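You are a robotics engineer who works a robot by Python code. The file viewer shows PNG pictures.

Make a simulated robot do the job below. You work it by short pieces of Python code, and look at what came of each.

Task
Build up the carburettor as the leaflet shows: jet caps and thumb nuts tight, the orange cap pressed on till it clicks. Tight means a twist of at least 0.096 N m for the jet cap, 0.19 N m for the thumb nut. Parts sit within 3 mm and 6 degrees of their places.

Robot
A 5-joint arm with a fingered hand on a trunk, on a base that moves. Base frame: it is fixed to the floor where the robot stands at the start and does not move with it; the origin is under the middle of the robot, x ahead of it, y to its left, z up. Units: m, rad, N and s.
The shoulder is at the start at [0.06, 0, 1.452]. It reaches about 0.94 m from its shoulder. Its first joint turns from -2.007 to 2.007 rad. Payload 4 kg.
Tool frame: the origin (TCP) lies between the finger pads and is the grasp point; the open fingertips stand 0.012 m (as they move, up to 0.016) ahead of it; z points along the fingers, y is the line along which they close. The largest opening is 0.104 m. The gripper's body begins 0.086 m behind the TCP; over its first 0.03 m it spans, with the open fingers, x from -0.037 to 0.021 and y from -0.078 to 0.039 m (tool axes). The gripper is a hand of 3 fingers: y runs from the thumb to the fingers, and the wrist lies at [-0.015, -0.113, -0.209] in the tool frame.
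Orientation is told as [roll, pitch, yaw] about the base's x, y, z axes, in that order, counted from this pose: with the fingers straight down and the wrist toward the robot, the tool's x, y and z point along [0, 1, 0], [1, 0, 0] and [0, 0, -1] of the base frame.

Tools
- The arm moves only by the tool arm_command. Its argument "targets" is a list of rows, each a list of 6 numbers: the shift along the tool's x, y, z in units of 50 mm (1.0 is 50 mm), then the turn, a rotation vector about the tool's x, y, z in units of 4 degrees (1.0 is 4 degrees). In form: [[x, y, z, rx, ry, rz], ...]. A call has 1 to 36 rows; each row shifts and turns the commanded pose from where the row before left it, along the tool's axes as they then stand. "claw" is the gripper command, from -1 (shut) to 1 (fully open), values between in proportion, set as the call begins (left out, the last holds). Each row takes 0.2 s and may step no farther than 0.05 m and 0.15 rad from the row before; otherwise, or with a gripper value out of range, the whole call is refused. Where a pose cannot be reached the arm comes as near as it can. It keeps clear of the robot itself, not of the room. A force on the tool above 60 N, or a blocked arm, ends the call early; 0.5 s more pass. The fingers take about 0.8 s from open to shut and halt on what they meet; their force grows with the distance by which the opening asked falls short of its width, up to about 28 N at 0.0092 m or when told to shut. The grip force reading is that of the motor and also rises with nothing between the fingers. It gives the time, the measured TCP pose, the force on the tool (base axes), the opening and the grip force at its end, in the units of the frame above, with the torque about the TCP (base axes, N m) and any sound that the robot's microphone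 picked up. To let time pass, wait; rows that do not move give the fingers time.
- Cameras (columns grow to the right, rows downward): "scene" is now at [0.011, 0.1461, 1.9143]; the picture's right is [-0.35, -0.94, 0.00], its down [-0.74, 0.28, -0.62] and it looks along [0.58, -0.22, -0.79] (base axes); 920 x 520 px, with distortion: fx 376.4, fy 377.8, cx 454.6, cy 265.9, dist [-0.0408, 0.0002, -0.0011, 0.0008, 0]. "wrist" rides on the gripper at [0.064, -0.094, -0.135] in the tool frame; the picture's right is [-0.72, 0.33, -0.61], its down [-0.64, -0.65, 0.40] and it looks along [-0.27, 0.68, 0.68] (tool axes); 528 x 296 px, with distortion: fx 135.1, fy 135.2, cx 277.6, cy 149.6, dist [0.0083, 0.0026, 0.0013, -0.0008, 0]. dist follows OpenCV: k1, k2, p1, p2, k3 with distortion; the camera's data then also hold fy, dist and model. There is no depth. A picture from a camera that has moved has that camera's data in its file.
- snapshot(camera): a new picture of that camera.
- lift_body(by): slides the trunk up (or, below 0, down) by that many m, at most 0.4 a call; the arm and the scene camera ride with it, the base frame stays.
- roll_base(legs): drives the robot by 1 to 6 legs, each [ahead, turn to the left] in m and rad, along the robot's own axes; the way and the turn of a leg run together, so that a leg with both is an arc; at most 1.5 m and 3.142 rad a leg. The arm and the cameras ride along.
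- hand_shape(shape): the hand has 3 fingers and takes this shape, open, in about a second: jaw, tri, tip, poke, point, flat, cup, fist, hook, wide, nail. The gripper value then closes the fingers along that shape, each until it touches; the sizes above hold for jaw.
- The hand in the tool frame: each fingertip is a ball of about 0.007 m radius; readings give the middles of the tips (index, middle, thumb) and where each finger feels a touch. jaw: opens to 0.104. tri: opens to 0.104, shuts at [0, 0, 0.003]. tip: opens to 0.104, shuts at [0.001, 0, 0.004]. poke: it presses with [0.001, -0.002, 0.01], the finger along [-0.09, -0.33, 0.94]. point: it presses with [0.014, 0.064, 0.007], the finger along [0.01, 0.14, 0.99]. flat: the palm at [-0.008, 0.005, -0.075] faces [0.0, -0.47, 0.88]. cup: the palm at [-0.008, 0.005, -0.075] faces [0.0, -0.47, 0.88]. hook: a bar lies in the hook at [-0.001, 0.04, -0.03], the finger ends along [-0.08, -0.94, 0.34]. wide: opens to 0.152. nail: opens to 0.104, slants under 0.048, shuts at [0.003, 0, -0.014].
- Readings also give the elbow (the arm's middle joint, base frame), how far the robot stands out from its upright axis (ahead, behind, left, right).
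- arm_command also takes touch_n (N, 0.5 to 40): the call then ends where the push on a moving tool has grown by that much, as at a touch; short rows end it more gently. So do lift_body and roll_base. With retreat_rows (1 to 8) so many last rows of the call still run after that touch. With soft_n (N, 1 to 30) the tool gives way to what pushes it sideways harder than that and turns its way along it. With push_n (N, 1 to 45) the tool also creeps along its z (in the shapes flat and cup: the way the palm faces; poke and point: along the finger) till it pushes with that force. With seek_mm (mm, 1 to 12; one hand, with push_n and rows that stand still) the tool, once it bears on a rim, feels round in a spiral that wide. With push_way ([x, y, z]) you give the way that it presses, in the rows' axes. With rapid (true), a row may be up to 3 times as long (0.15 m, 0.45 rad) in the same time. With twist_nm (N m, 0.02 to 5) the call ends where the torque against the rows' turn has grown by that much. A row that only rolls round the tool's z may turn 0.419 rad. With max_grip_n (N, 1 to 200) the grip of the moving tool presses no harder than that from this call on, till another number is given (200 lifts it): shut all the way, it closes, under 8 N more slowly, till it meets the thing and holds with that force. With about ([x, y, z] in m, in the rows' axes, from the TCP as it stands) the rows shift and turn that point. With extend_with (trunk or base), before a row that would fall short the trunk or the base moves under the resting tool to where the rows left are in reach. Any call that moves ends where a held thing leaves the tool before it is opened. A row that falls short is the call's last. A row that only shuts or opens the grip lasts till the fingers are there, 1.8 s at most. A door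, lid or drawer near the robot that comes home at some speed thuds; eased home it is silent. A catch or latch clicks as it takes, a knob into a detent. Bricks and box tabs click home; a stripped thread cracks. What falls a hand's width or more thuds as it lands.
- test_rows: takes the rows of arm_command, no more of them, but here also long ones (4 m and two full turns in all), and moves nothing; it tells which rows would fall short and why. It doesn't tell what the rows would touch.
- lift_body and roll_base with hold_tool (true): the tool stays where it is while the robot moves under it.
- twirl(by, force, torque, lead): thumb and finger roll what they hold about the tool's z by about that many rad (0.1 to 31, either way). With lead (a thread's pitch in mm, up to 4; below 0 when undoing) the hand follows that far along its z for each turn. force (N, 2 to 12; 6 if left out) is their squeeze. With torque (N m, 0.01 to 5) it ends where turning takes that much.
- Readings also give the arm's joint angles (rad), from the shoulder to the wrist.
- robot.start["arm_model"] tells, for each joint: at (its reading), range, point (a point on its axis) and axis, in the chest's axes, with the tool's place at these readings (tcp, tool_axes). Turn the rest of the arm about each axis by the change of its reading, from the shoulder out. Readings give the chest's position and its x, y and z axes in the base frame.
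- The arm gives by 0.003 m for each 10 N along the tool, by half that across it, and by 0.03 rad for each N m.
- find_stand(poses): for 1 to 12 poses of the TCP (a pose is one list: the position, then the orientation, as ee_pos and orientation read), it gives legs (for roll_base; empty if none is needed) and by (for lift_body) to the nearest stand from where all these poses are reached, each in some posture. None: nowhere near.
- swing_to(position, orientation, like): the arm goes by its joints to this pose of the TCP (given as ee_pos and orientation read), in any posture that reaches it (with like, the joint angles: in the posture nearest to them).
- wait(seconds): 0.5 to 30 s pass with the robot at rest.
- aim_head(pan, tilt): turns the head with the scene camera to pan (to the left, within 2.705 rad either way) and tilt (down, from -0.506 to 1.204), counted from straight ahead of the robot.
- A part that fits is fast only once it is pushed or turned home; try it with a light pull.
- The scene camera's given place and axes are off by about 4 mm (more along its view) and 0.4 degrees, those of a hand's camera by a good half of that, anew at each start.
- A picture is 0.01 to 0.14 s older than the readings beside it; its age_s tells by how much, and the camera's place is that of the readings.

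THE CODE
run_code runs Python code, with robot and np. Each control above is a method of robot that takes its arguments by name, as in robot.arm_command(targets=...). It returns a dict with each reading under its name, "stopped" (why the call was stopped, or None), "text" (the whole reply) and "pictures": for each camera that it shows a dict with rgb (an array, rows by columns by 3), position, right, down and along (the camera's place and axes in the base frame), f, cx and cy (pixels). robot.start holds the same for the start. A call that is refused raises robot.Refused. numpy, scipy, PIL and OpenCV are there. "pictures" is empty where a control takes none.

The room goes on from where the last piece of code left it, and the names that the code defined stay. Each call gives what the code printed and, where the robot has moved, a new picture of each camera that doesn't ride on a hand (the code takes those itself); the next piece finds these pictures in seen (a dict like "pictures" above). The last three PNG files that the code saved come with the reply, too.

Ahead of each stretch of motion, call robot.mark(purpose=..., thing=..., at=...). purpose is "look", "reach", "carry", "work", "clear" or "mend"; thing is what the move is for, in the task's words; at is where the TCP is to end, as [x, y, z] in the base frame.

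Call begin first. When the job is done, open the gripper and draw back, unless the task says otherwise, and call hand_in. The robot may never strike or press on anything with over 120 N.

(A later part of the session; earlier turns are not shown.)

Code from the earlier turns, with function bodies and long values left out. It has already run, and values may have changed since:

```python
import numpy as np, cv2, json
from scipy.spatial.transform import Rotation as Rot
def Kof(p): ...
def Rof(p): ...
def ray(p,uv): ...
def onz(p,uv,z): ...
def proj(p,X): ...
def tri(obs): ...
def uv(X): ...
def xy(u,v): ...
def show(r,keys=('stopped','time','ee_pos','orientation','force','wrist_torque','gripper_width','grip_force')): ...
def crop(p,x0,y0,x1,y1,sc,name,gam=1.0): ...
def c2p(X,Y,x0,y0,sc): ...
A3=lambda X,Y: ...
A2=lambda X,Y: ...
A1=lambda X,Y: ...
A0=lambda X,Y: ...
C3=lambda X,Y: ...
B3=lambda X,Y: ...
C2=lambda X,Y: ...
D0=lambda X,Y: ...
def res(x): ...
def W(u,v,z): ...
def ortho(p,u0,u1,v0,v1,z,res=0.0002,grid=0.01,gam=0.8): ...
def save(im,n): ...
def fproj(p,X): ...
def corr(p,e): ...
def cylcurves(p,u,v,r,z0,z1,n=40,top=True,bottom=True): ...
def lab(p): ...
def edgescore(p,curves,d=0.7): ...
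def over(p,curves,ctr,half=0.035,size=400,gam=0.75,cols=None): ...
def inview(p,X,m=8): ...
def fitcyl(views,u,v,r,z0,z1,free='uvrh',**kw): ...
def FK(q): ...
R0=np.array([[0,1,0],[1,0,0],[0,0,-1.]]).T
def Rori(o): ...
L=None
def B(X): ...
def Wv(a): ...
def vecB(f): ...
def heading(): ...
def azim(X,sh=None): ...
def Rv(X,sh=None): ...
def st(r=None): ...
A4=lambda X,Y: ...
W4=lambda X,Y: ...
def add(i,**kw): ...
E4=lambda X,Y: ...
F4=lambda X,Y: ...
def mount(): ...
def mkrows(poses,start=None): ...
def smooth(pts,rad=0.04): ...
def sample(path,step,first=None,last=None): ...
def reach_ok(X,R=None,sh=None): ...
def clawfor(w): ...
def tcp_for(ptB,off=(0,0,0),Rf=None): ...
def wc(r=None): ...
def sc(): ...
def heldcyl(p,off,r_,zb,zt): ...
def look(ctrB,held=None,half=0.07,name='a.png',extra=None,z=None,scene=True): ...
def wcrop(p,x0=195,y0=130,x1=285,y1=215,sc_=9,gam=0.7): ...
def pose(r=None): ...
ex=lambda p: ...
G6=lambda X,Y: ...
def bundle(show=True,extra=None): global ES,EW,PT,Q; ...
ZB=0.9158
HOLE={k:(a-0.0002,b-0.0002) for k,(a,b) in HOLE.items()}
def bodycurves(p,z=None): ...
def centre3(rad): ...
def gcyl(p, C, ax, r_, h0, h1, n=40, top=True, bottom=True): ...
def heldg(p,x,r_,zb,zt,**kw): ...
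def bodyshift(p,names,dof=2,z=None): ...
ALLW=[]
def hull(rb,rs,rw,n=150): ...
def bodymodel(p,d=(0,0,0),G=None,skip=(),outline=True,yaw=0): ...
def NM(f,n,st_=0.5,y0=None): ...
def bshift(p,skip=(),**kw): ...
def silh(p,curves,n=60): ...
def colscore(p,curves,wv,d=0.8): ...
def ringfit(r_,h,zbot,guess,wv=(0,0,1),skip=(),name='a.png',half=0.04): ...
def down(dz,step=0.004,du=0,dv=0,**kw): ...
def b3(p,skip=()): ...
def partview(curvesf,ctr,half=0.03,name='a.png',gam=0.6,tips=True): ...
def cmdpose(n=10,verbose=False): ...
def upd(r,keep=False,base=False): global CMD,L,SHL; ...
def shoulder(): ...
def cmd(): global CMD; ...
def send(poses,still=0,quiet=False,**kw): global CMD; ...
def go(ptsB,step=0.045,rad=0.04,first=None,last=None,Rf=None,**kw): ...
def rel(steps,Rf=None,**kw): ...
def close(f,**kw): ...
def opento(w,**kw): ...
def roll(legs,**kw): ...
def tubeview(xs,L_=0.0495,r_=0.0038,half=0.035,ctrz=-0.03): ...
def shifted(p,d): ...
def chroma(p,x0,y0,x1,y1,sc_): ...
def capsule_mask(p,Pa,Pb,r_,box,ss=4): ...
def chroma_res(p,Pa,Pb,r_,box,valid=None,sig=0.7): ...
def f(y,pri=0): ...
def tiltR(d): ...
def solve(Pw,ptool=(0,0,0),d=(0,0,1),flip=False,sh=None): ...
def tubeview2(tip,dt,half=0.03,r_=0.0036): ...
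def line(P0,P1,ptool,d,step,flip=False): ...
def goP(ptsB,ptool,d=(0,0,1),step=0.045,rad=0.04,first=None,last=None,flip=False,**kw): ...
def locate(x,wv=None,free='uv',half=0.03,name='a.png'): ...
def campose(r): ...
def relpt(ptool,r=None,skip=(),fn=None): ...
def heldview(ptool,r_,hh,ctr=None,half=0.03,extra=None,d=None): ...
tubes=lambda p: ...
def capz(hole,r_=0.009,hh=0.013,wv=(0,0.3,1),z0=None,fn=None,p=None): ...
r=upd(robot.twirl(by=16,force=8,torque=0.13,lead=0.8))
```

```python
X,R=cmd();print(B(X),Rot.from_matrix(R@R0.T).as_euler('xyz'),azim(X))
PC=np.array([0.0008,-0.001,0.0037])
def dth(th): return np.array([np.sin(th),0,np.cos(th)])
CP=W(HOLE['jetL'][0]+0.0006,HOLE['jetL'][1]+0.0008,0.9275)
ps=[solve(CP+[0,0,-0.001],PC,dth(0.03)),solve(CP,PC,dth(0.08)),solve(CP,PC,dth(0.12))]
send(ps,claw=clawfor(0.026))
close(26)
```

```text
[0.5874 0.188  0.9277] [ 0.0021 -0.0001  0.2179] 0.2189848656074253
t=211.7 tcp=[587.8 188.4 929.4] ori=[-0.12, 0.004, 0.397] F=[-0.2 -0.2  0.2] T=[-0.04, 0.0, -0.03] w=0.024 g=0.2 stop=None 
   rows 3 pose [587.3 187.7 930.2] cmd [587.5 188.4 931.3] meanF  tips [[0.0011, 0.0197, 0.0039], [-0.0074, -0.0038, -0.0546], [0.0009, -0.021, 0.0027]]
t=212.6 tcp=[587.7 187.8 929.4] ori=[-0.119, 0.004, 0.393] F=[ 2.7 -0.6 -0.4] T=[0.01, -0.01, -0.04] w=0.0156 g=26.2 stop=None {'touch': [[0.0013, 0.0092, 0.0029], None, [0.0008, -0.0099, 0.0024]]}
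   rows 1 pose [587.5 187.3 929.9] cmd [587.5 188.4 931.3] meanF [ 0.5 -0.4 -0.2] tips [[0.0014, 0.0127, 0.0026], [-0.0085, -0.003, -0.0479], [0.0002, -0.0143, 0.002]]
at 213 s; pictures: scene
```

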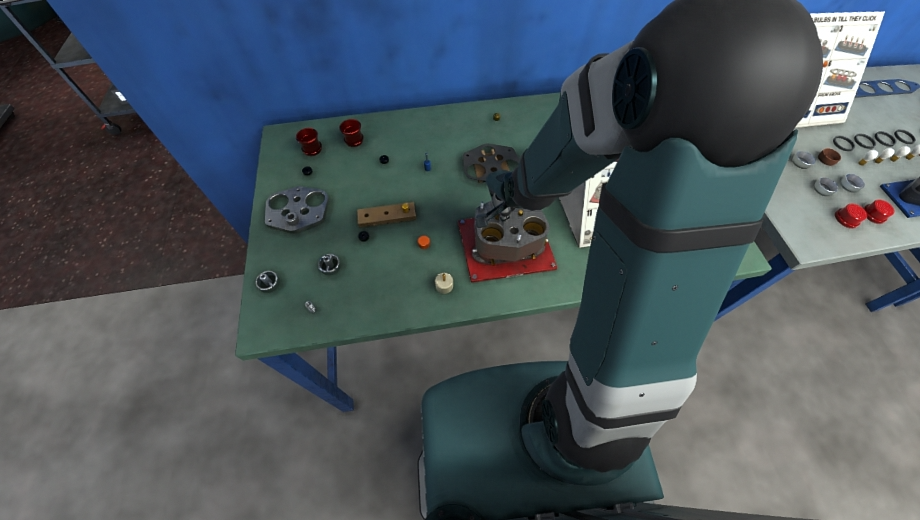

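```python
TH=0.12
def twist(th1,step=0.025,still=2,**kw):
    global TH
    n=max(1,int(np.ceil(abs(th1-TH)/step-1e-6)));r=send([solve(CP,PC,dth(t)) for t in np.linspace(TH,th1,n+1)[1:]],still=still,**kw);TH=th1;return r
r=twist(0.02)
```

```text
t=213.9 tcp=[587.6 189.  929.7] ori=[-0.02, 0.002, 0.252] F=[ 2.5 -2.   0. ] T=[-0.04, -0.02, 0.01] w=0.0126 g=26.0 stop=None {'touch': [[0.0012, 0.009, 0.0038], None, [-0.001, -0.01, 0.0028]]}
   rows 6 pose [587.2 188.1 929.5] cmd [588.1 188.4 931.2] meanF [ 3.4 -1.9 -0.1] tips [[0.0011, 0.013, 0.0036], [-0.009, -0.0018, -0.0584], [-0.0017, -0.0142, 0.0036]]
at 214 s; pictures: scene
```

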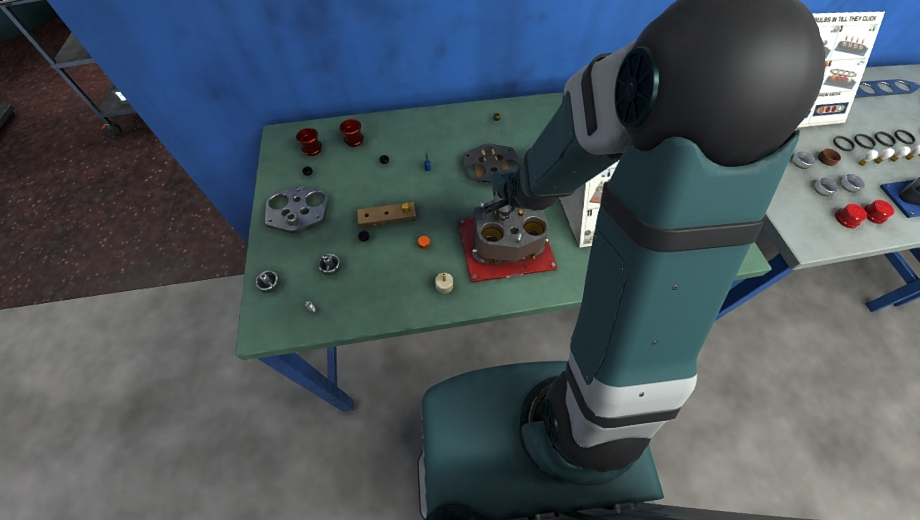

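```python
r=twist(-0.10)
```

```text
t=215.4 tcp=[587.8 188.8 929.9] ori=[0.098, 0.002, 0.079] F=[ 3.2 -3.1  0. ] T=[-0.03, -0.02, 0.11] w=0.0124 g=26.0 stop=None {'touch': [[-0.0008, 0.0075, 0.0037], None, [-0.0009, -0.0102, 0.0038]]}
   rows 7 pose [588.1 188.4 930.7] cmd [588.6 188.1 931.1] meanF [ 2.8 -2.1  0.1] tips [[0.0011, 0.013, 0.0036], [-0.009, -0.0018, -0.0584], [-0.0028, -0.0135, 0.0014]]
at 215 s; pictures: scene
```

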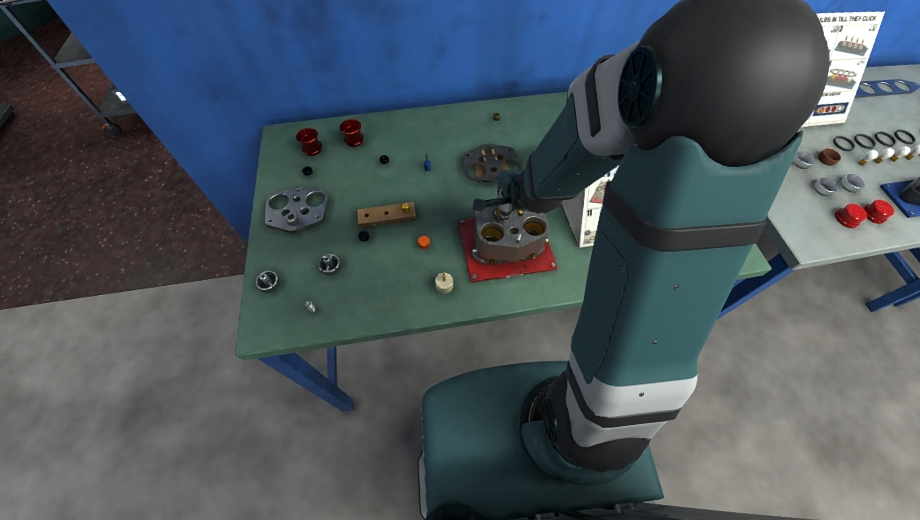

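```python
r=twist(-0.18)
def tq(n=3):
    T=[L['wrist_torque']]
    for i in range(n): T.append(robot.wait(seconds=0.5)['wrist_torque'])
    print(np.array(T)[:,2],np.mean(T,0));return np.mean(T,0)[2]
tq()
```

```text
t=216.7 tcp=[590.5 185.3 930.5] ori=[0.178, -0.001, -0.035] F=[ 9.8 -5.8  0.2] T=[-0.05, 0.0, 0.07] w=0.012 g=26.1 stop=None {'touch': [[0.0025, 0.0089, 0.0041], None, [0.0007, -0.0091, 0.0032]]}
   rows 6 pose [590.5 186.2 931. ] cmd [589.  187.9 931. ] meanF [ 9.2 -5.5 -0.2] tips [[0.0011, 0.013, 0.0036], [-0.009, -0.0018, -0.0584], [-0.0014, -0.0136, 0.0012]]
[0.07 0.12 0.14 0.1 ] [-0.065  -0.005   0.1075]
at 218 s; pictures: scene
```

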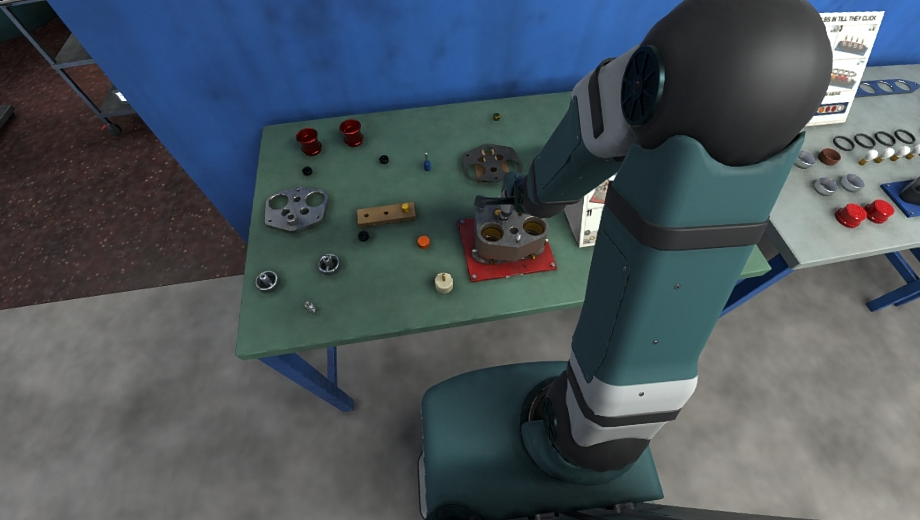

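```python
opento(0.025)
CP=W(HOLE['jetL'][0]+0.0004,HOLE['jetL'][1]+0.0002,0.9270)
r=twist(0.14,step=0.06,still=0)
close(28);print(relpt(PC))
r=twist(-0.02);tq(2)
```

```text
t=220.0 tcp=[589.9 186.4 930.1] ori=[0.178, -0.001, -0.035] F=[ 0.2 -0.1  0. ] T=[0.01, -0.04, 0.01] w=0.0271 g=0.1 stop=None 
   rows 1 pose [589.7 187.2 930.3] cmd [589.  187.9 931. ] meanF [ 3.3 -1.2 -0.2] tips [[0.0003, 0.0205, 0.0042], [-0.0093, -0.0038, -0.0495], [0.0008, -0.0199, 0.0025]]
t=221.6 tcp=[587.  187.1 930.9] ori=[-0.139, -0.001, 0.424] F=[-0.2  1.5  0.2] T=[0.03, 0.01, -0.03] w=0.0268 g=0.0 stop=None 
   rows 6 pose [586.7 187.9 931.1] cmd [587.2 187.8 930.8] meanF  tips [[0.0003, 0.0205, 0.0042], [-0.009, -0.0041, -0.0482], [0.0008, -0.0199, 0.0025]]
t=223.1 tcp=[586.6 187.3 931. ] ori=[-0.138, 0.0, 0.422] F=[ 0.5 -2.2 -0.4] T=[-0.03, -0.01, 0.02] w=0.012 g=27.9 stop=None {'touch': [[-0.0002, 0.0094, 0.0037], None, [-0.0004, -0.0102, 0.0032]]}
   rows 1 pose [586.4 187.6 931.1] cmd [587.2 187.8 930.8] meanF [ 0.3 -0.3 -0.2] tips [[0.0008, 0.0121, 0.0038], [-0.0087, -0.0038, -0.0528], [0.0003, -0.0148, 0.0028]]
(array([585.5447, 185.6664, 927.056 ]), array([0.5043, 1.2812, 0.362 ]))
t=225.4 tcp=[587.5 187.1 929.9] ori=[0.022, -0.001, 0.191] F=[ 2.9 -0.8  0.9] T=[-0.03, -0.06, 0.01] w=0.0129 g=28.3 stop=None {'touch': [[0.0025, 0.0089, 0.0042], None, [-0.001, -0.0102, 0.0024]]}
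   rows 9 pose [587.8 187.3 930.6] cmd [588.1 187.7 930.7] meanF [ 2.3 -0.9  0.1] tips [[0.0014, 0.0128, 0.004], [-0.008, -0.0022, -0.0596], [-0.0022, -0.0144, 0.0024]]
[0.01 0.07 0.04] [-0.02   -0.0233  0.04  ]
at 226 s; pictures: scene
```

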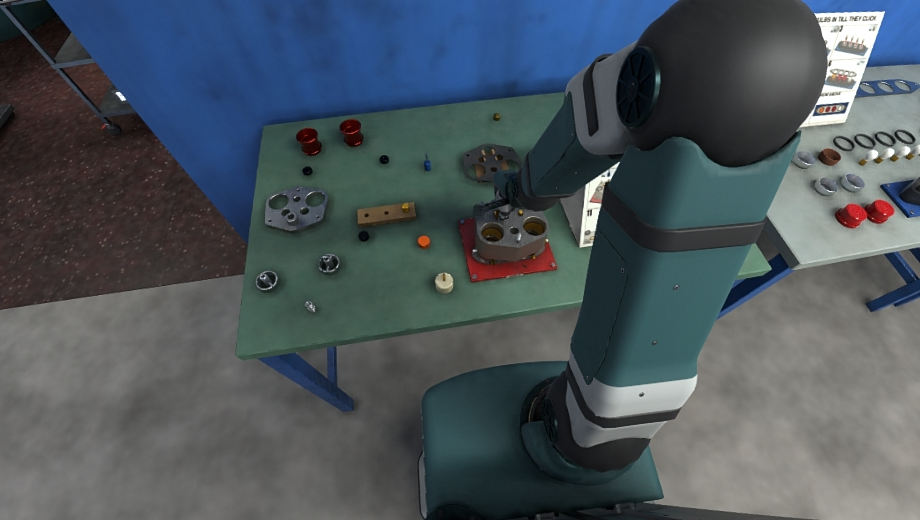

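```python
def twist(th1,step=0.025,still=2,dx=0,**kw):
    global TH,CP
    n=max(1,int(np.ceil(abs(th1-TH)/step-1e-6)));xv=cmd()[1][:,0].copy();xv[2]=0
    r=send([solve(CP+xv*dx*f,PC,dth(TH+(th1-TH)*f)) for f in np.linspace(0,1,n+1)[1:]],still=still,**kw);TH=th1;CP=CP+xv*dx;return r
r=twist(-0.17,dx=0.0015,max_grip_n=19);tq(2)
```

```text
t=228.4 tcp=[587.  193.1 932.7] ori=[0.172, -0.005, -0.025] F=[-0.8 10.9  0.3] T=[0.01, -0.02, -0.01] w=0.007 g=19.0 stop=None {'touch': [[0.0028, 0.0045, 0.0024], None, None]}
   rows 8 pose [587.4 192.3 932.3] cmd [587.3 187.5 930.5] meanF [-1.1  9.3  0.5] tips [[0.0016, 0.0085, 0.0029], [-0.008, -0.0022, -0.0596], [0.0099, 0.0052, -0.0038]]
[-0.01 -0.02 -0.03] [ 0.0167 -0.0167 -0.02  ]
at 229 s; pictures: scene
```

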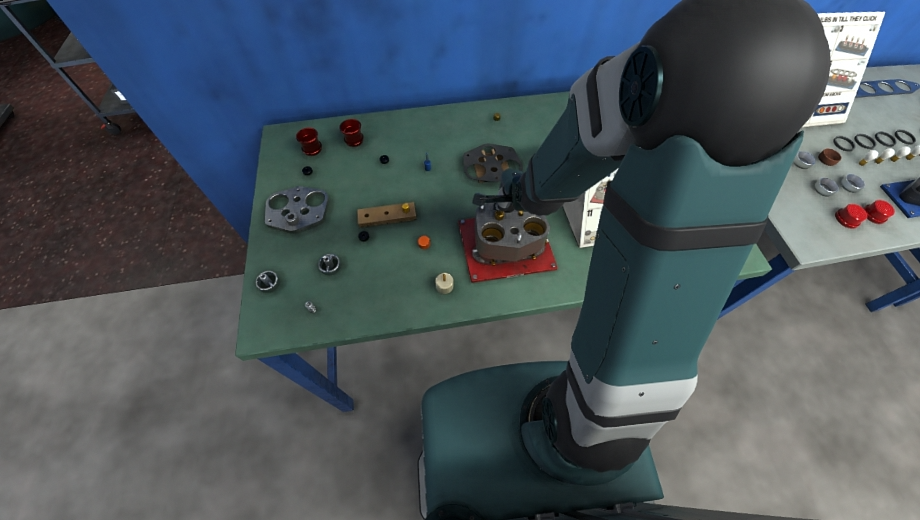

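```python
robot.mark(purpose='mend',thing='jet cap',at=W(*HOLE['jetL'],0.945).tolist())
send([solve(CP+[0,0,0.005],PC,dth(-0.15)),solve(CP+[0,0,0.012],PC,dth(-0.08)),solve(CP+[0,0,0.016],PC,dth(0))],claw=clawfor(0.030));TH=0
print(capz(HOLE['jetL']))
look([*HOLE['jetL'],0.922],half=0.03,extra=lambda p:cylcurves(p,*HOLE['jetL'],0.009,ZB,ZB+0.013,n=24),name='b.png')
```

```text
t=230.5 tcp=[587.  189.4 946.7] ori=[-0.002, 0.002, 0.225] F=[-0.8 -0.6  0.3] T=[0.02, 0.0, 0.02] w=0.0309 g=0.0 stop=None 
   rows 3 pose [586.5 188.6 947.1] cmd [586.5 187.9 946.7] meanF  tips [[0.0002, 0.0224, 0.0042], [-0.0084, -0.0044, -0.0469], [-0.0003, -0.0243, 0.0029]]
(np.float64(1.8), array([0.6643, 0.7016, 0.7789]))
at 230 s; pictures: scene, a.png, b.png
```

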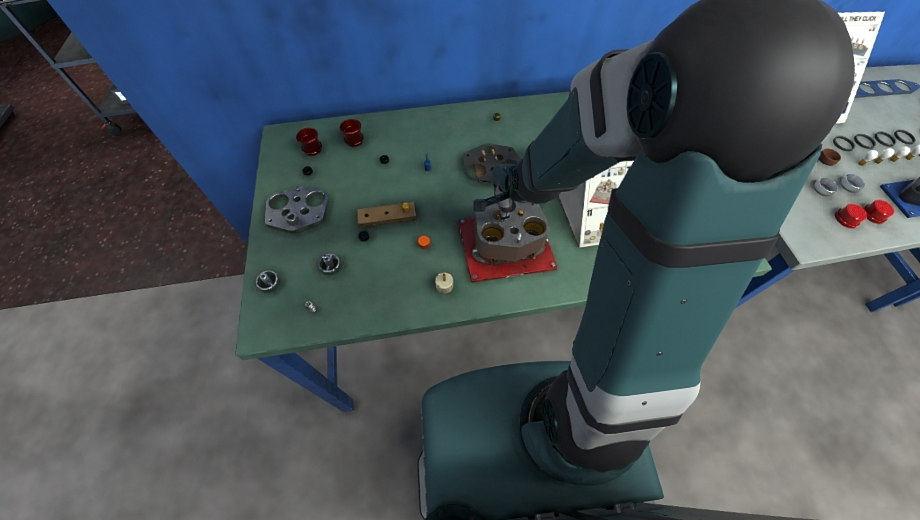

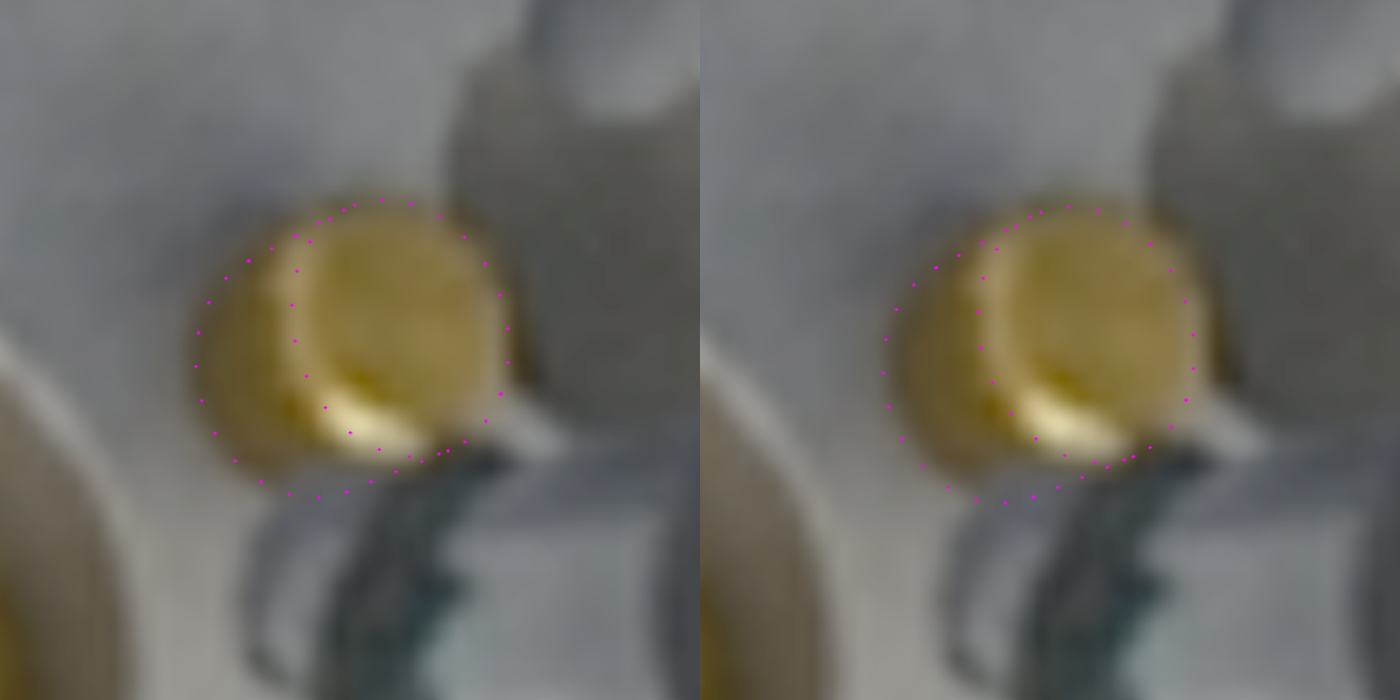

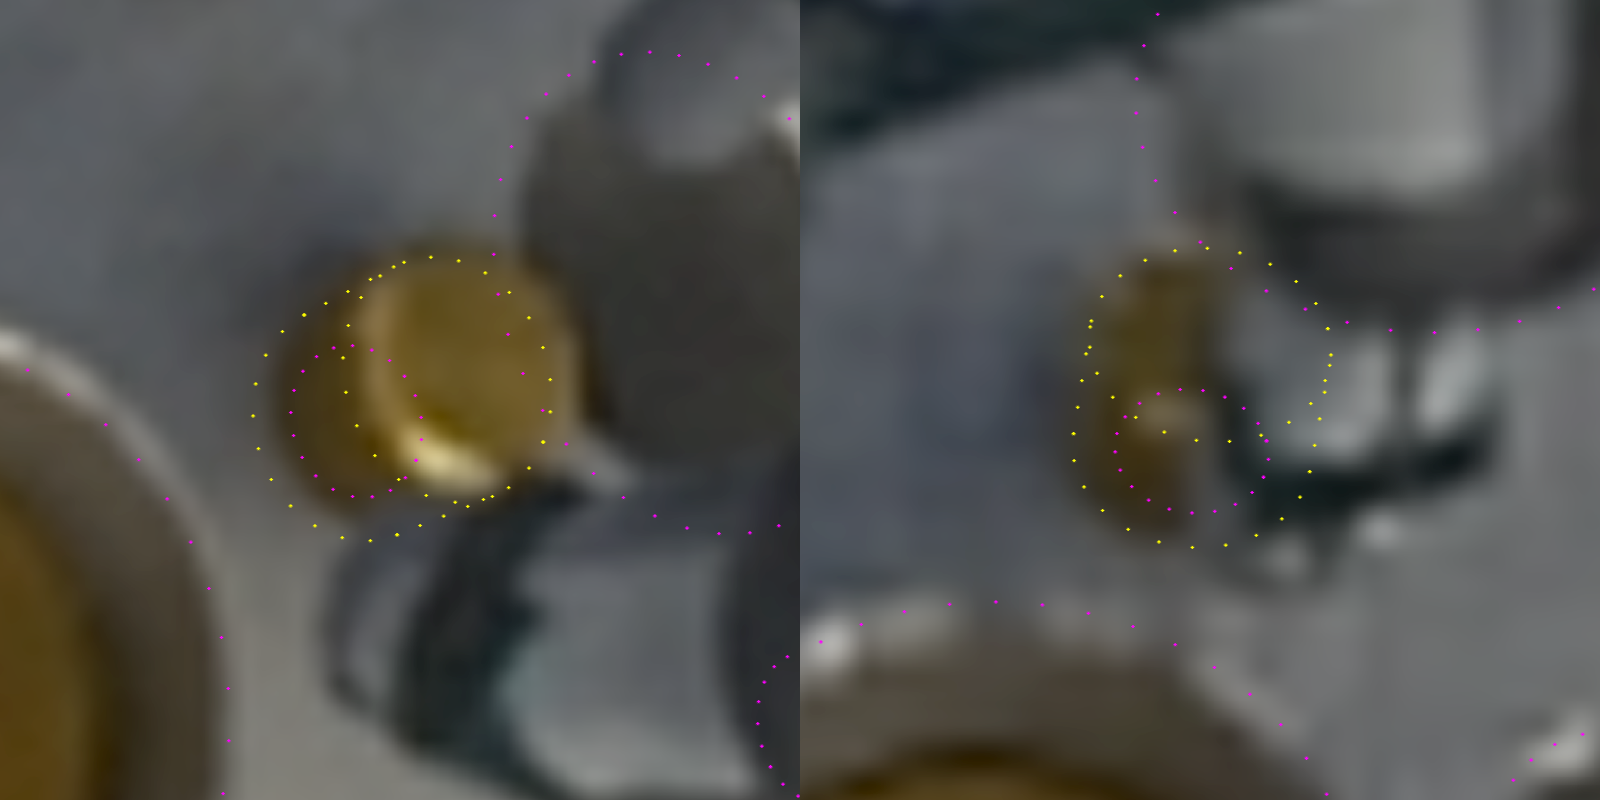

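```python
robot.mark(purpose='work',thing='jet cap',at=W(*HOLE['jetL'],0.9295).tolist())
CP=W(HOLE['jetL'][0]+0.0005,HOLE['jetL'][1]+0.0003,0.9255)
send([solve(CP+[0,0,z],PC) for z in(0.009,0.003,0)],claw=clawfor(0.024))
r=upd(robot.twirl(by=1.0,force=12,torque=0.10));st();print(r['fingertips'])
```

```text
t=231.4 tcp=[586.9 187.6 930.4] ori=[-0.002, 0.002, 0.223] F=[-0.3 -0.2  0.5] T=[0.01, -0.01, -0.01] w=0.0215 g=0.0 stop=None 
   rows 3 pose [586.8 187.8 930. ] cmd [588.1 187.8 929.2] meanF  tips [[0.0004, 0.0187, 0.0043], [-0.0084, -0.0044, -0.0469], [0.0004, -0.019, 0.0028]]
t=236.8 tcp=[587.1 187.8 930.1] ori=[-0.002, 0.002, 0.22] F=[-0.7 -0.1  0. ] T=[-0.01, 0.02, -0.01] w=0.0243 g=0.1 stop=the twist at the wrist rose to the torque asked for {'fingers rolled': 0.332, 'strokes': 1}
[[0.001, 0.0188, 0.004], [-0.0088, -0.0031, -0.0512], [-0.0003, -0.0206, 0.003]]
at 237 s; pictures: scene
```

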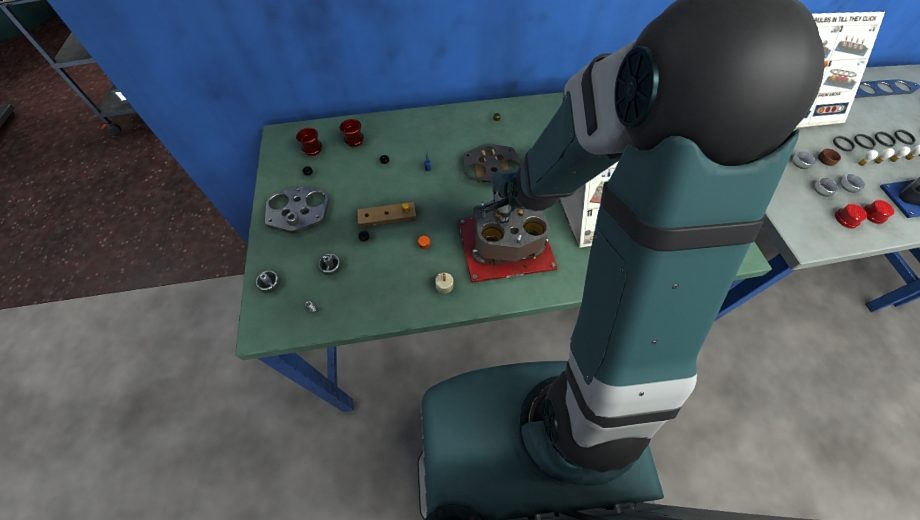

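```python
r=upd(robot.twirl(by=1.0,force=12,torque=0.125));st();print(r['fingertips'])
```

```text
t=247.9 tcp=[587.1 187.7 930.1] ori=[-0.002, 0.002, 0.22] F=[0.8 0.1 0. ] T=[-0.03, 0.0, 0.02] w=0.0175 g=0.0 stop=None {'fingers rolled': 1.117, 'strokes': 4}
[[0.0078, 0.0157, 0.005], [-0.008, -0.0032, -0.0522], [-0.0063, -0.018, 0.003]]
at 248 s; pictures: scene
```

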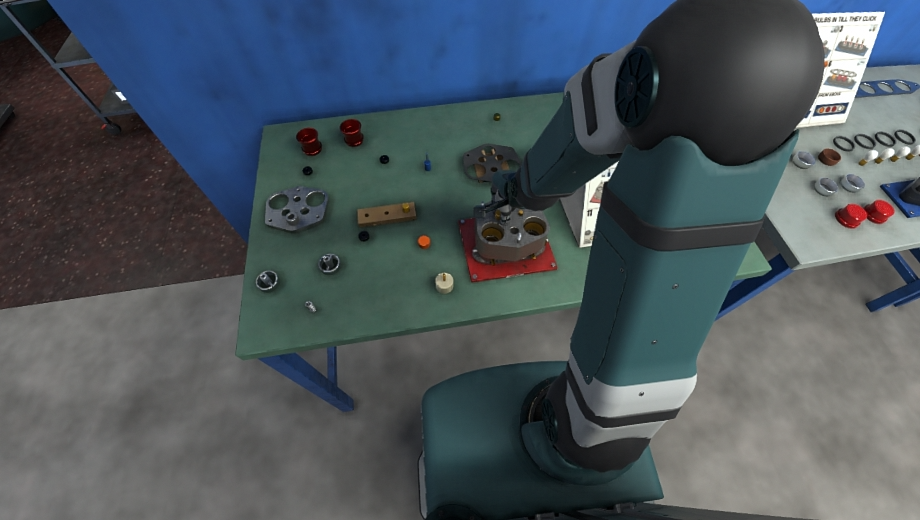

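```python
send([solve(CP+[0,0,z],PC,dth(t)) for z,t in((0.010,0.04),(0.022,0.10))],claw=clawfor(0.03))
r=upd(robot.hand_shape(shape='tri'));st()
PC=np.array([0.0,0.0008,0.0037]);TH=0.10
CP=W(HOLE['jetL'][0]+0.0005,HOLE['jetL'][1]+0.0003,0.9255)
send([solve(CP+[0,0,z],PC,dth(TH)) for z in(0.022,0.021,0.018,0.012,0.006,0.002,0)],claw=clawfor(0.026))
close(22)
```

```text
t=248.7 tcp=[587.8 187.1 952.1] ori=[-0.098, 0.0, 0.361] F=[0.2 0.5 0.6] T=[-0.03, -0.02, -0.01] w=0.0253 g=0.1 stop=None 
   rows 2 pose [587.6 187.1 952. ] cmd [587.5 187.9 951.3] meanF  tips [[0.0013, 0.0216, 0.0048], [-0.0092, -0.0044, -0.0473], [0.0007, -0.0228, 0.0021]]
t=249.6 tcp=[586.9 188.4 951.3] ori=[-0.1, 0.0, 0.364] F=[ 0.1 -0.5 -0.9] T=[0.01, -0.03, -0.02] w=0.0958 g=0.1 stop=None 
t=251.7 tcp=[586.8 185.8 929.6] ori=[-0.098, -0.002, 0.364] F=[-0.4 -0.3 -0.7] T=[0.03, 0.01, -0.03] w=0.0261 g=0.1 stop=None 
   rows 7 pose [587.1 185.7 929.4] cmd [586.9 186.1 929.2] meanF  tips [[0.008, 0.018, 0.0039], [-0.0095, 0.0187, 0.0029], [-0.0008, -0.0183, 0.0013]]
t=253.0 tcp=[586.7 186.1 929.7] ori=[-0.096, 0.0, 0.363] F=[ 0.9  0.8 -0.2] T=[0.02, -0.01, 0.01] w=0.0114 g=16.6 stop=None {'touch': [[0.008, 0.0088, 0.0066], [-0.0049, 0.0076, 0.003], [0.0002, -0.0079, 0.0028]]}
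   rows 1 pose [587.  186.1 929.4] cmd [586.9 186.1 929.2] meanF [0.  0.9 0.5] tips [[0.0083, 0.0118, 0.0041], [-0.0093, 0.012, 0.0034], [0.0008, -0.0126, 0.0023]]
at 253 s; pictures: scene
```

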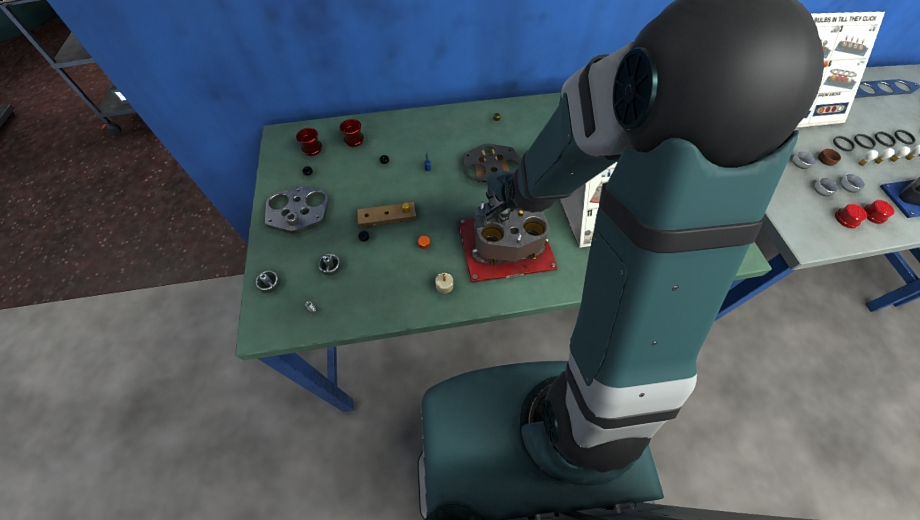

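```python
r=twist(-0.04,step=0.02);tq(2)
```

```text
t=255.1 tcp=[586.8 185.7 929.4] ori=[0.036, -0.004, 0.166] F=[-2.1 -1.   0.2] T=[0.0, -0.05, 0.11] w=0.0093 g=22.4 stop=None {'touch': [[0.0068, 0.0092, 0.0039], [-0.0047, 0.0095, 0.0076], [-0.0005, -0.0084, 0.0029]]}
   rows 9 pose [586.6 185.1 929.2] cmd [587.2 186.1 929.2] meanF [-1.1 -0.7  0.2] tips [[0.0083, 0.0118, 0.0041], [-0.0093, 0.012, 0.0034], [-0.0018, -0.0123, 0.0019]]
[0.11 0.05 0.07] [-0.0267 -0.05    0.0767]
at 256 s; pictures: scene
```

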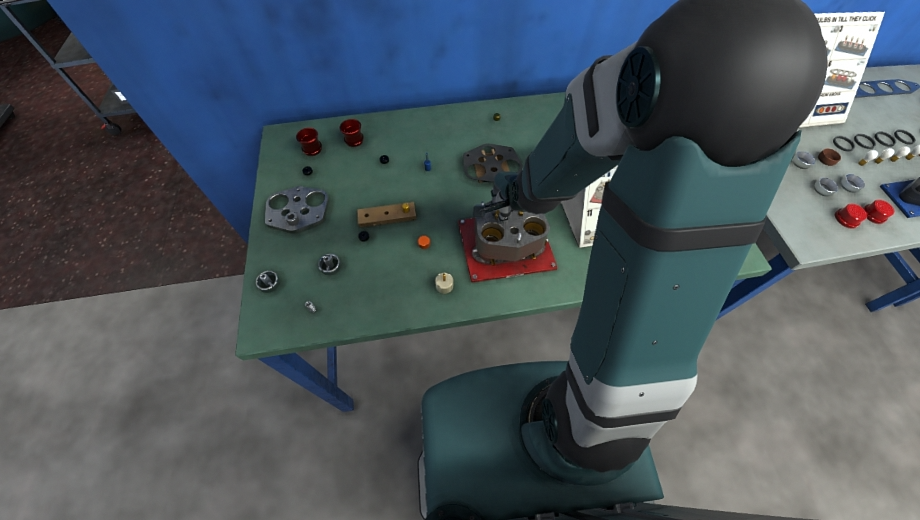

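```python
CP=CP+[0,0,0.0003]
r=twist(-0.20,step=0.02,still=0,twist_nm=0.07,max_grip_n=26);tq(2)
```

```text
t=258.6 tcp=[585.8 185.4 929.9] ori=[0.14, -0.008, 0.026] F=[-1.7  0.1  0.6] T=[-0.09, -0.14, 0.11] w=0.0091 g=26.3 stop=stopped in row 6: the torque grew by the amount asked; the commanded pose is now the measured one {'touch': [[0.0048, 0.0088, 0.0037], [-0.0065, 0.009, 0.0088], [0.0016, -0.0079, 0.0031]]}
   rows 8 pose [585.8 185.8 929.3] cmd None meanF  tips [[0.007, 0.0118, 0.0037], [-0.0117, 0.0102, 0.0026], [0.0022, -0.0121, 0.0028]]
[0.11 0.06 0.04] [-0.0667 -0.0967  0.07  ]
at 260 s; pictures: scene
```

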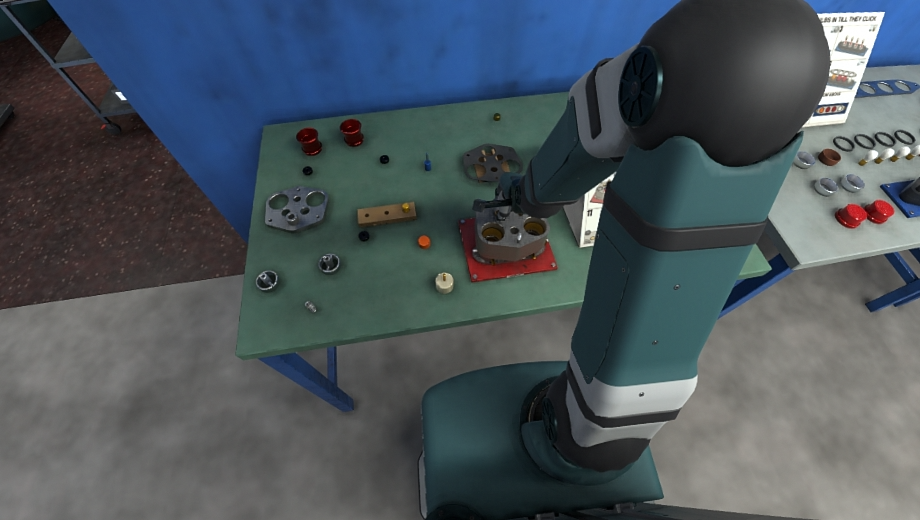

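```python
Ts=[];Fs=[]
for i in range(8):
    o=robot.wait(seconds=0.5);Ts.append(o['wrist_torque']);Fs.append(vecB(o['mean force']) if 'mean force' in o else vecB(o['force']))
print(np.array(Ts).T,np.mean(Ts,0),np.std(Ts,0),np.mean(Fs,0));print(o['text'])
save(wcrop(wc(),240,150,310,215,14,0.55),'a.png')
```

```text
[[-0.05 -0.05 -0.06 -0.06 -0.06 -0.03 -0.07 -0.07]
 [-0.07 -0.1  -0.05 -0.04 -0.08 -0.06 -0.06 -0.02]
 [ 0.06  0.02 -0.02 -0.03 -0.05 -0.08 -0.06 -0.07]] [-0.0563 -0.06   -0.0288] [0.0122 0.0229 0.0448] [-5.5615 -0.2355  0.025 ]
time: 263.7
ee_pos: [0.7128, -0.3162, 0.929]
orientation: [0.142, -0.007, 0.021]
force: [-2.1, 6.9, 0.6]
mean force: [-1.91, 6.72, -0.04]
wrist_torque: [-0.07, -0.02, -0.07]
gripper_width: 0.0092
grip_force: 25.9
shape: tri
fingertips: [[0.0076, 0.0116, 0.0043], [-0.0088, 0.0118, 0.0032], [0.0002, -0.0131, 0.0034]]
touch: [[0.0055, 0.009, 0.0038], [-0.0047, 0.0093, 0.0077], [0.0, -0.0084, 0.0033]]
joint angles: [0.005, 0.284, 0.0, 2.424, 0.0, -0.234, 0.23]
elbow: [0.4202, -0.4034, 1.4427]
trunk travel left (down, up): [-0.637, 0.353]
robot x, y, heading: [0.2318, -0.4367, 0.208]
stands out: [0.545, 0.286, 0.326, 0.326]
chest position: [0.2343, -0.4386, 1.1238]
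chest axes: [[0.9784, 0.2068, 0.0], [-0.2068, 0.9784, -0.0008], [-0.0002, 0.0008, 1.0]]
head pan, tilt: [-0.098, 1.052]
at 264 s; pictures: scene, a.png
```

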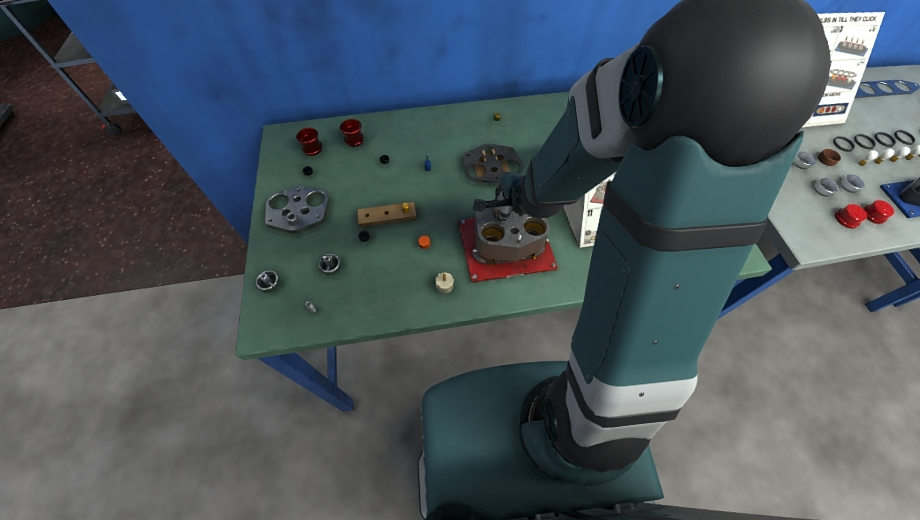

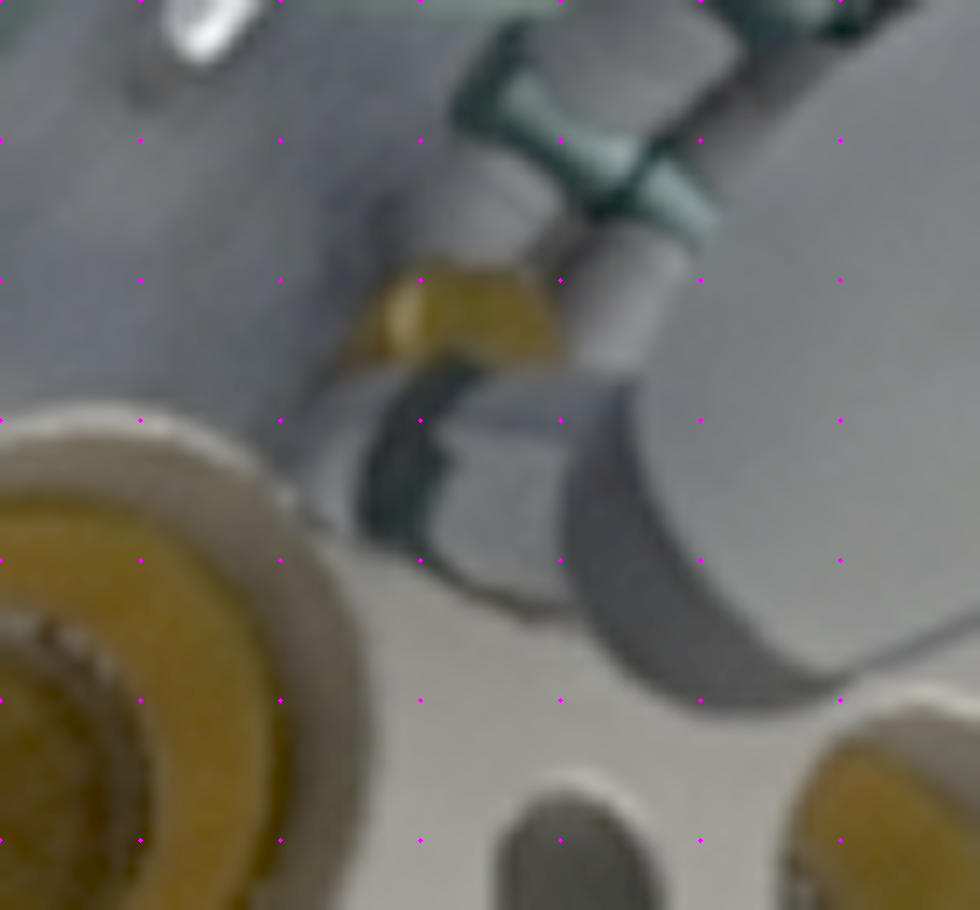

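```python
CMD=None
opento(0.027)
send([solve(CP+[0,0,z],PC,dth(t)) for z,t in((0.008,-0.08),(0.02,0))]);TH=0
r=upd(robot.hand_shape(shape='tip'))
PC=np.array([0.0008,-0.001,0.0037]);CP=W(HOLE['jetL'][0]+0.0007,HOLE['jetL'][1]+0.0003,0.9250)
send([solve(CP+[0,0,z],PC) for z in(0.02,0.018,0.012,0.006,0.002,0)],claw=clawfor(0.024))
r=upd(robot.twirl(by=1.5,force=12,torque=0.112));st();print(r['fingertips'])
```

```text
t=265.2 tcp=[587.5 183.9 929.3] ori=[0.143, -0.007, 0.019] F=[-0.   0.2  0.5] T=[0.04, 0.0, -0.05] w=0.0274 g=0.0 stop=None 
   rows 1 pose [588.3 184.7 929.8] cmd [586.8 185.8 929.3] meanF [-3.7  0.5  0.1] tips [[0.0084, 0.0211, 0.0044], [-0.0095, 0.0212, 0.0039], [0.0001, -0.0218, 0.0032]]
t=266.0 tcp=[587.1 185.9 949.3] ori=[0.001, -0.002, 0.219] F=[ 0.6 -0.4 -0.4] T=[0.04, -0.01, -0.01] w=0.0268 g=0.0 stop=None 
   rows 2 pose [586.8 186.  950.3] cmd [587.1 186.1 949.5] meanF  tips [[0.0087, 0.0199, 0.0042], [-0.0095, 0.0212, 0.0039], [0.0001, -0.0218, 0.0032]]
t=268.7 tcp=[587.7 187.6 928.5] ori=[0.001, -0.003, 0.216] F=[ 0.2 -0.3 -0.6] T=[-0.02, 0.03, -0.05] w=0.0257 g=7.5 stop=None {'touch': [[0.0005, 0.0092, 0.0024], None, [0.0013, -0.0099, 0.0013]]}
   rows 6 pose [588.3 187.9 928.6] cmd [588.3 187.8 928.7] meanF  tips [[0.0012, 0.013, 0.0012], [-0.009, -0.0044, -0.05], [0.0, -0.0157, 0.0007]]
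t=298.9 tcp=[595.8 200.4 928.2] ori=[-0.039, -0.002, 0.256] F=[ 0.4 -0.8  0.4] T=[0.0, -0.01, 0.0] w=0.036 g=0.2 stop=it turns too hard, or the strokes slip, at about 0.05 N m {'touch': [None, None, [0.0046, -0.0207, 0.0032]], 'fingers rolled': 0.908, 'strokes': 2}
[[-0.0006, 0.0252, 0.003], [-0.0092, -0.0039, -0.0463], [-0.0005, -0.0261, 0.0032]]
at 299 s; pictures: scene
```

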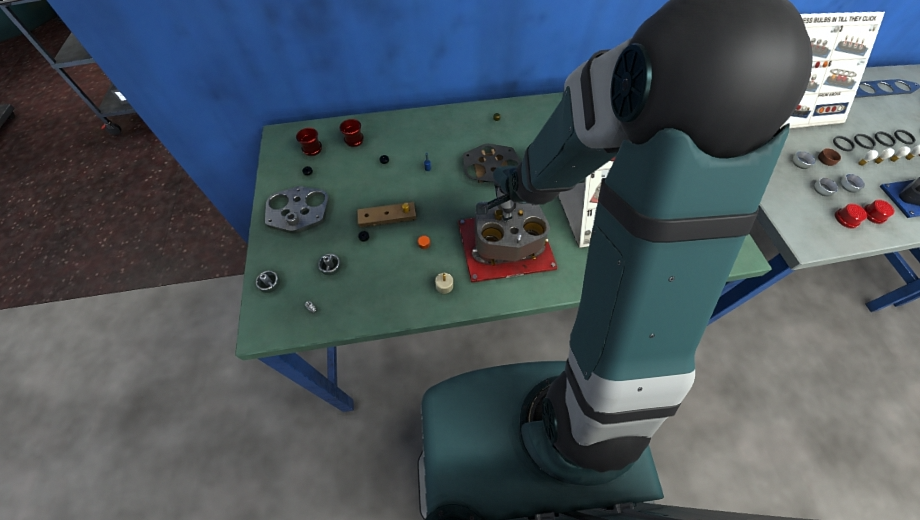

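```python
print(L['text']);print(ALLW[-2]['text'])
X,R=cmd();print(B(X),Rot.from_matrix(R@R0.T).as_euler('xyz'),azim(X))
look([*HOLE['jetL'],0.922],half=0.04,extra=lambda p:cylcurves(p,*HOLE['jetL'],0.009,ZB,ZB+0.013,n=24),name='b.png')
```

```text
time: 298.9
ee_pos: [0.7312, -0.3209, 0.9282]
orientation: [-0.039, -0.002, 0.256]
force: [-0.7, -0.6, 0.4]
wrist_torque: [0.0, -0.01, 0.0]
gripper_width: 0.036
grip_force: 0.2
shape: tip
fingertips: [[-0.0006, 0.0252, 0.003], [-0.0092, -0.0039, -0.0463], [-0.0005, -0.0261, 0.0032]]
touch: [-, -, [0.0046, -0.0207, 0.0032]]
joint angles: [0.0, 0.314, 0.0, 2.349, 0.0, -0.169, -0.063]
elbow: [0.4283, -0.398, 1.4385]
trunk travel left (down, up): [-0.637, 0.353]
robot x, y, heading: [0.2318, -0.4367, 0.208]
stands out: [0.558, 0.286, 0.326, 0.326]
chest position: [0.2341, -0.4383, 1.1244]
chest axes: [[0.9784, 0.2067, 0.0], [-0.2067, 0.9784, 0.0001], [0.0, -0.0001, 1.0]]
head pan, tilt: [-0.098, 1.052]
fingers rolled: 0.908
strokes: 2
stopped: it turns too hard, or the strokes slip, at about 0.05 N m
time: 268.7
ee_pos: [0.7167, -0.3167, 0.9285]
orientation: [0.001, -0.003, 0.216]
force: [-0.2, -0.3, -0.6]
wrist_torque: [-0.02, 0.03, -0.05]
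gripper_width: 0.0257
grip_force: 7.5
shape: tip
fingertips: [[0.0012, 0.013, 0.0012], [-0.009, -0.0044, -0.05], [0.0, -0.0157, 0.0007]]
touch: [[0.0005, 0.0092, 0.0024], -, [0.0013, -0.0099, 0.0013]]
joint angles: [-0.01, 0.29, 0.0, 2.393, 0.0, -0.188, 0.003]
elbow: [0.4234, -0.3973, 1.4404]
joints allow a turn about the tool's z of: [0.0, 0.0]
trunk travel left (down, up): [-0.637, 0.353]
robot x, y, heading: [0.2318, -0.4367, 0.208]
stands out: [0.541, 0.286, 0.326, 0.326]
chest position: [0.2345, -0.4393, 1.1238]
chest axes: [[0.9784, 0.2068, 0.0], [-0.2068, 0.9784, 0.0], [0.0, 0.0, 1.0]]
head pan, tilt: [-0.098, 1.052]
[0.5968 0.2004 0.9286] [-0.0407 -0.0031  0.2614] 0.19986181847676196
at 299 s; pictures: scene, b.png
```

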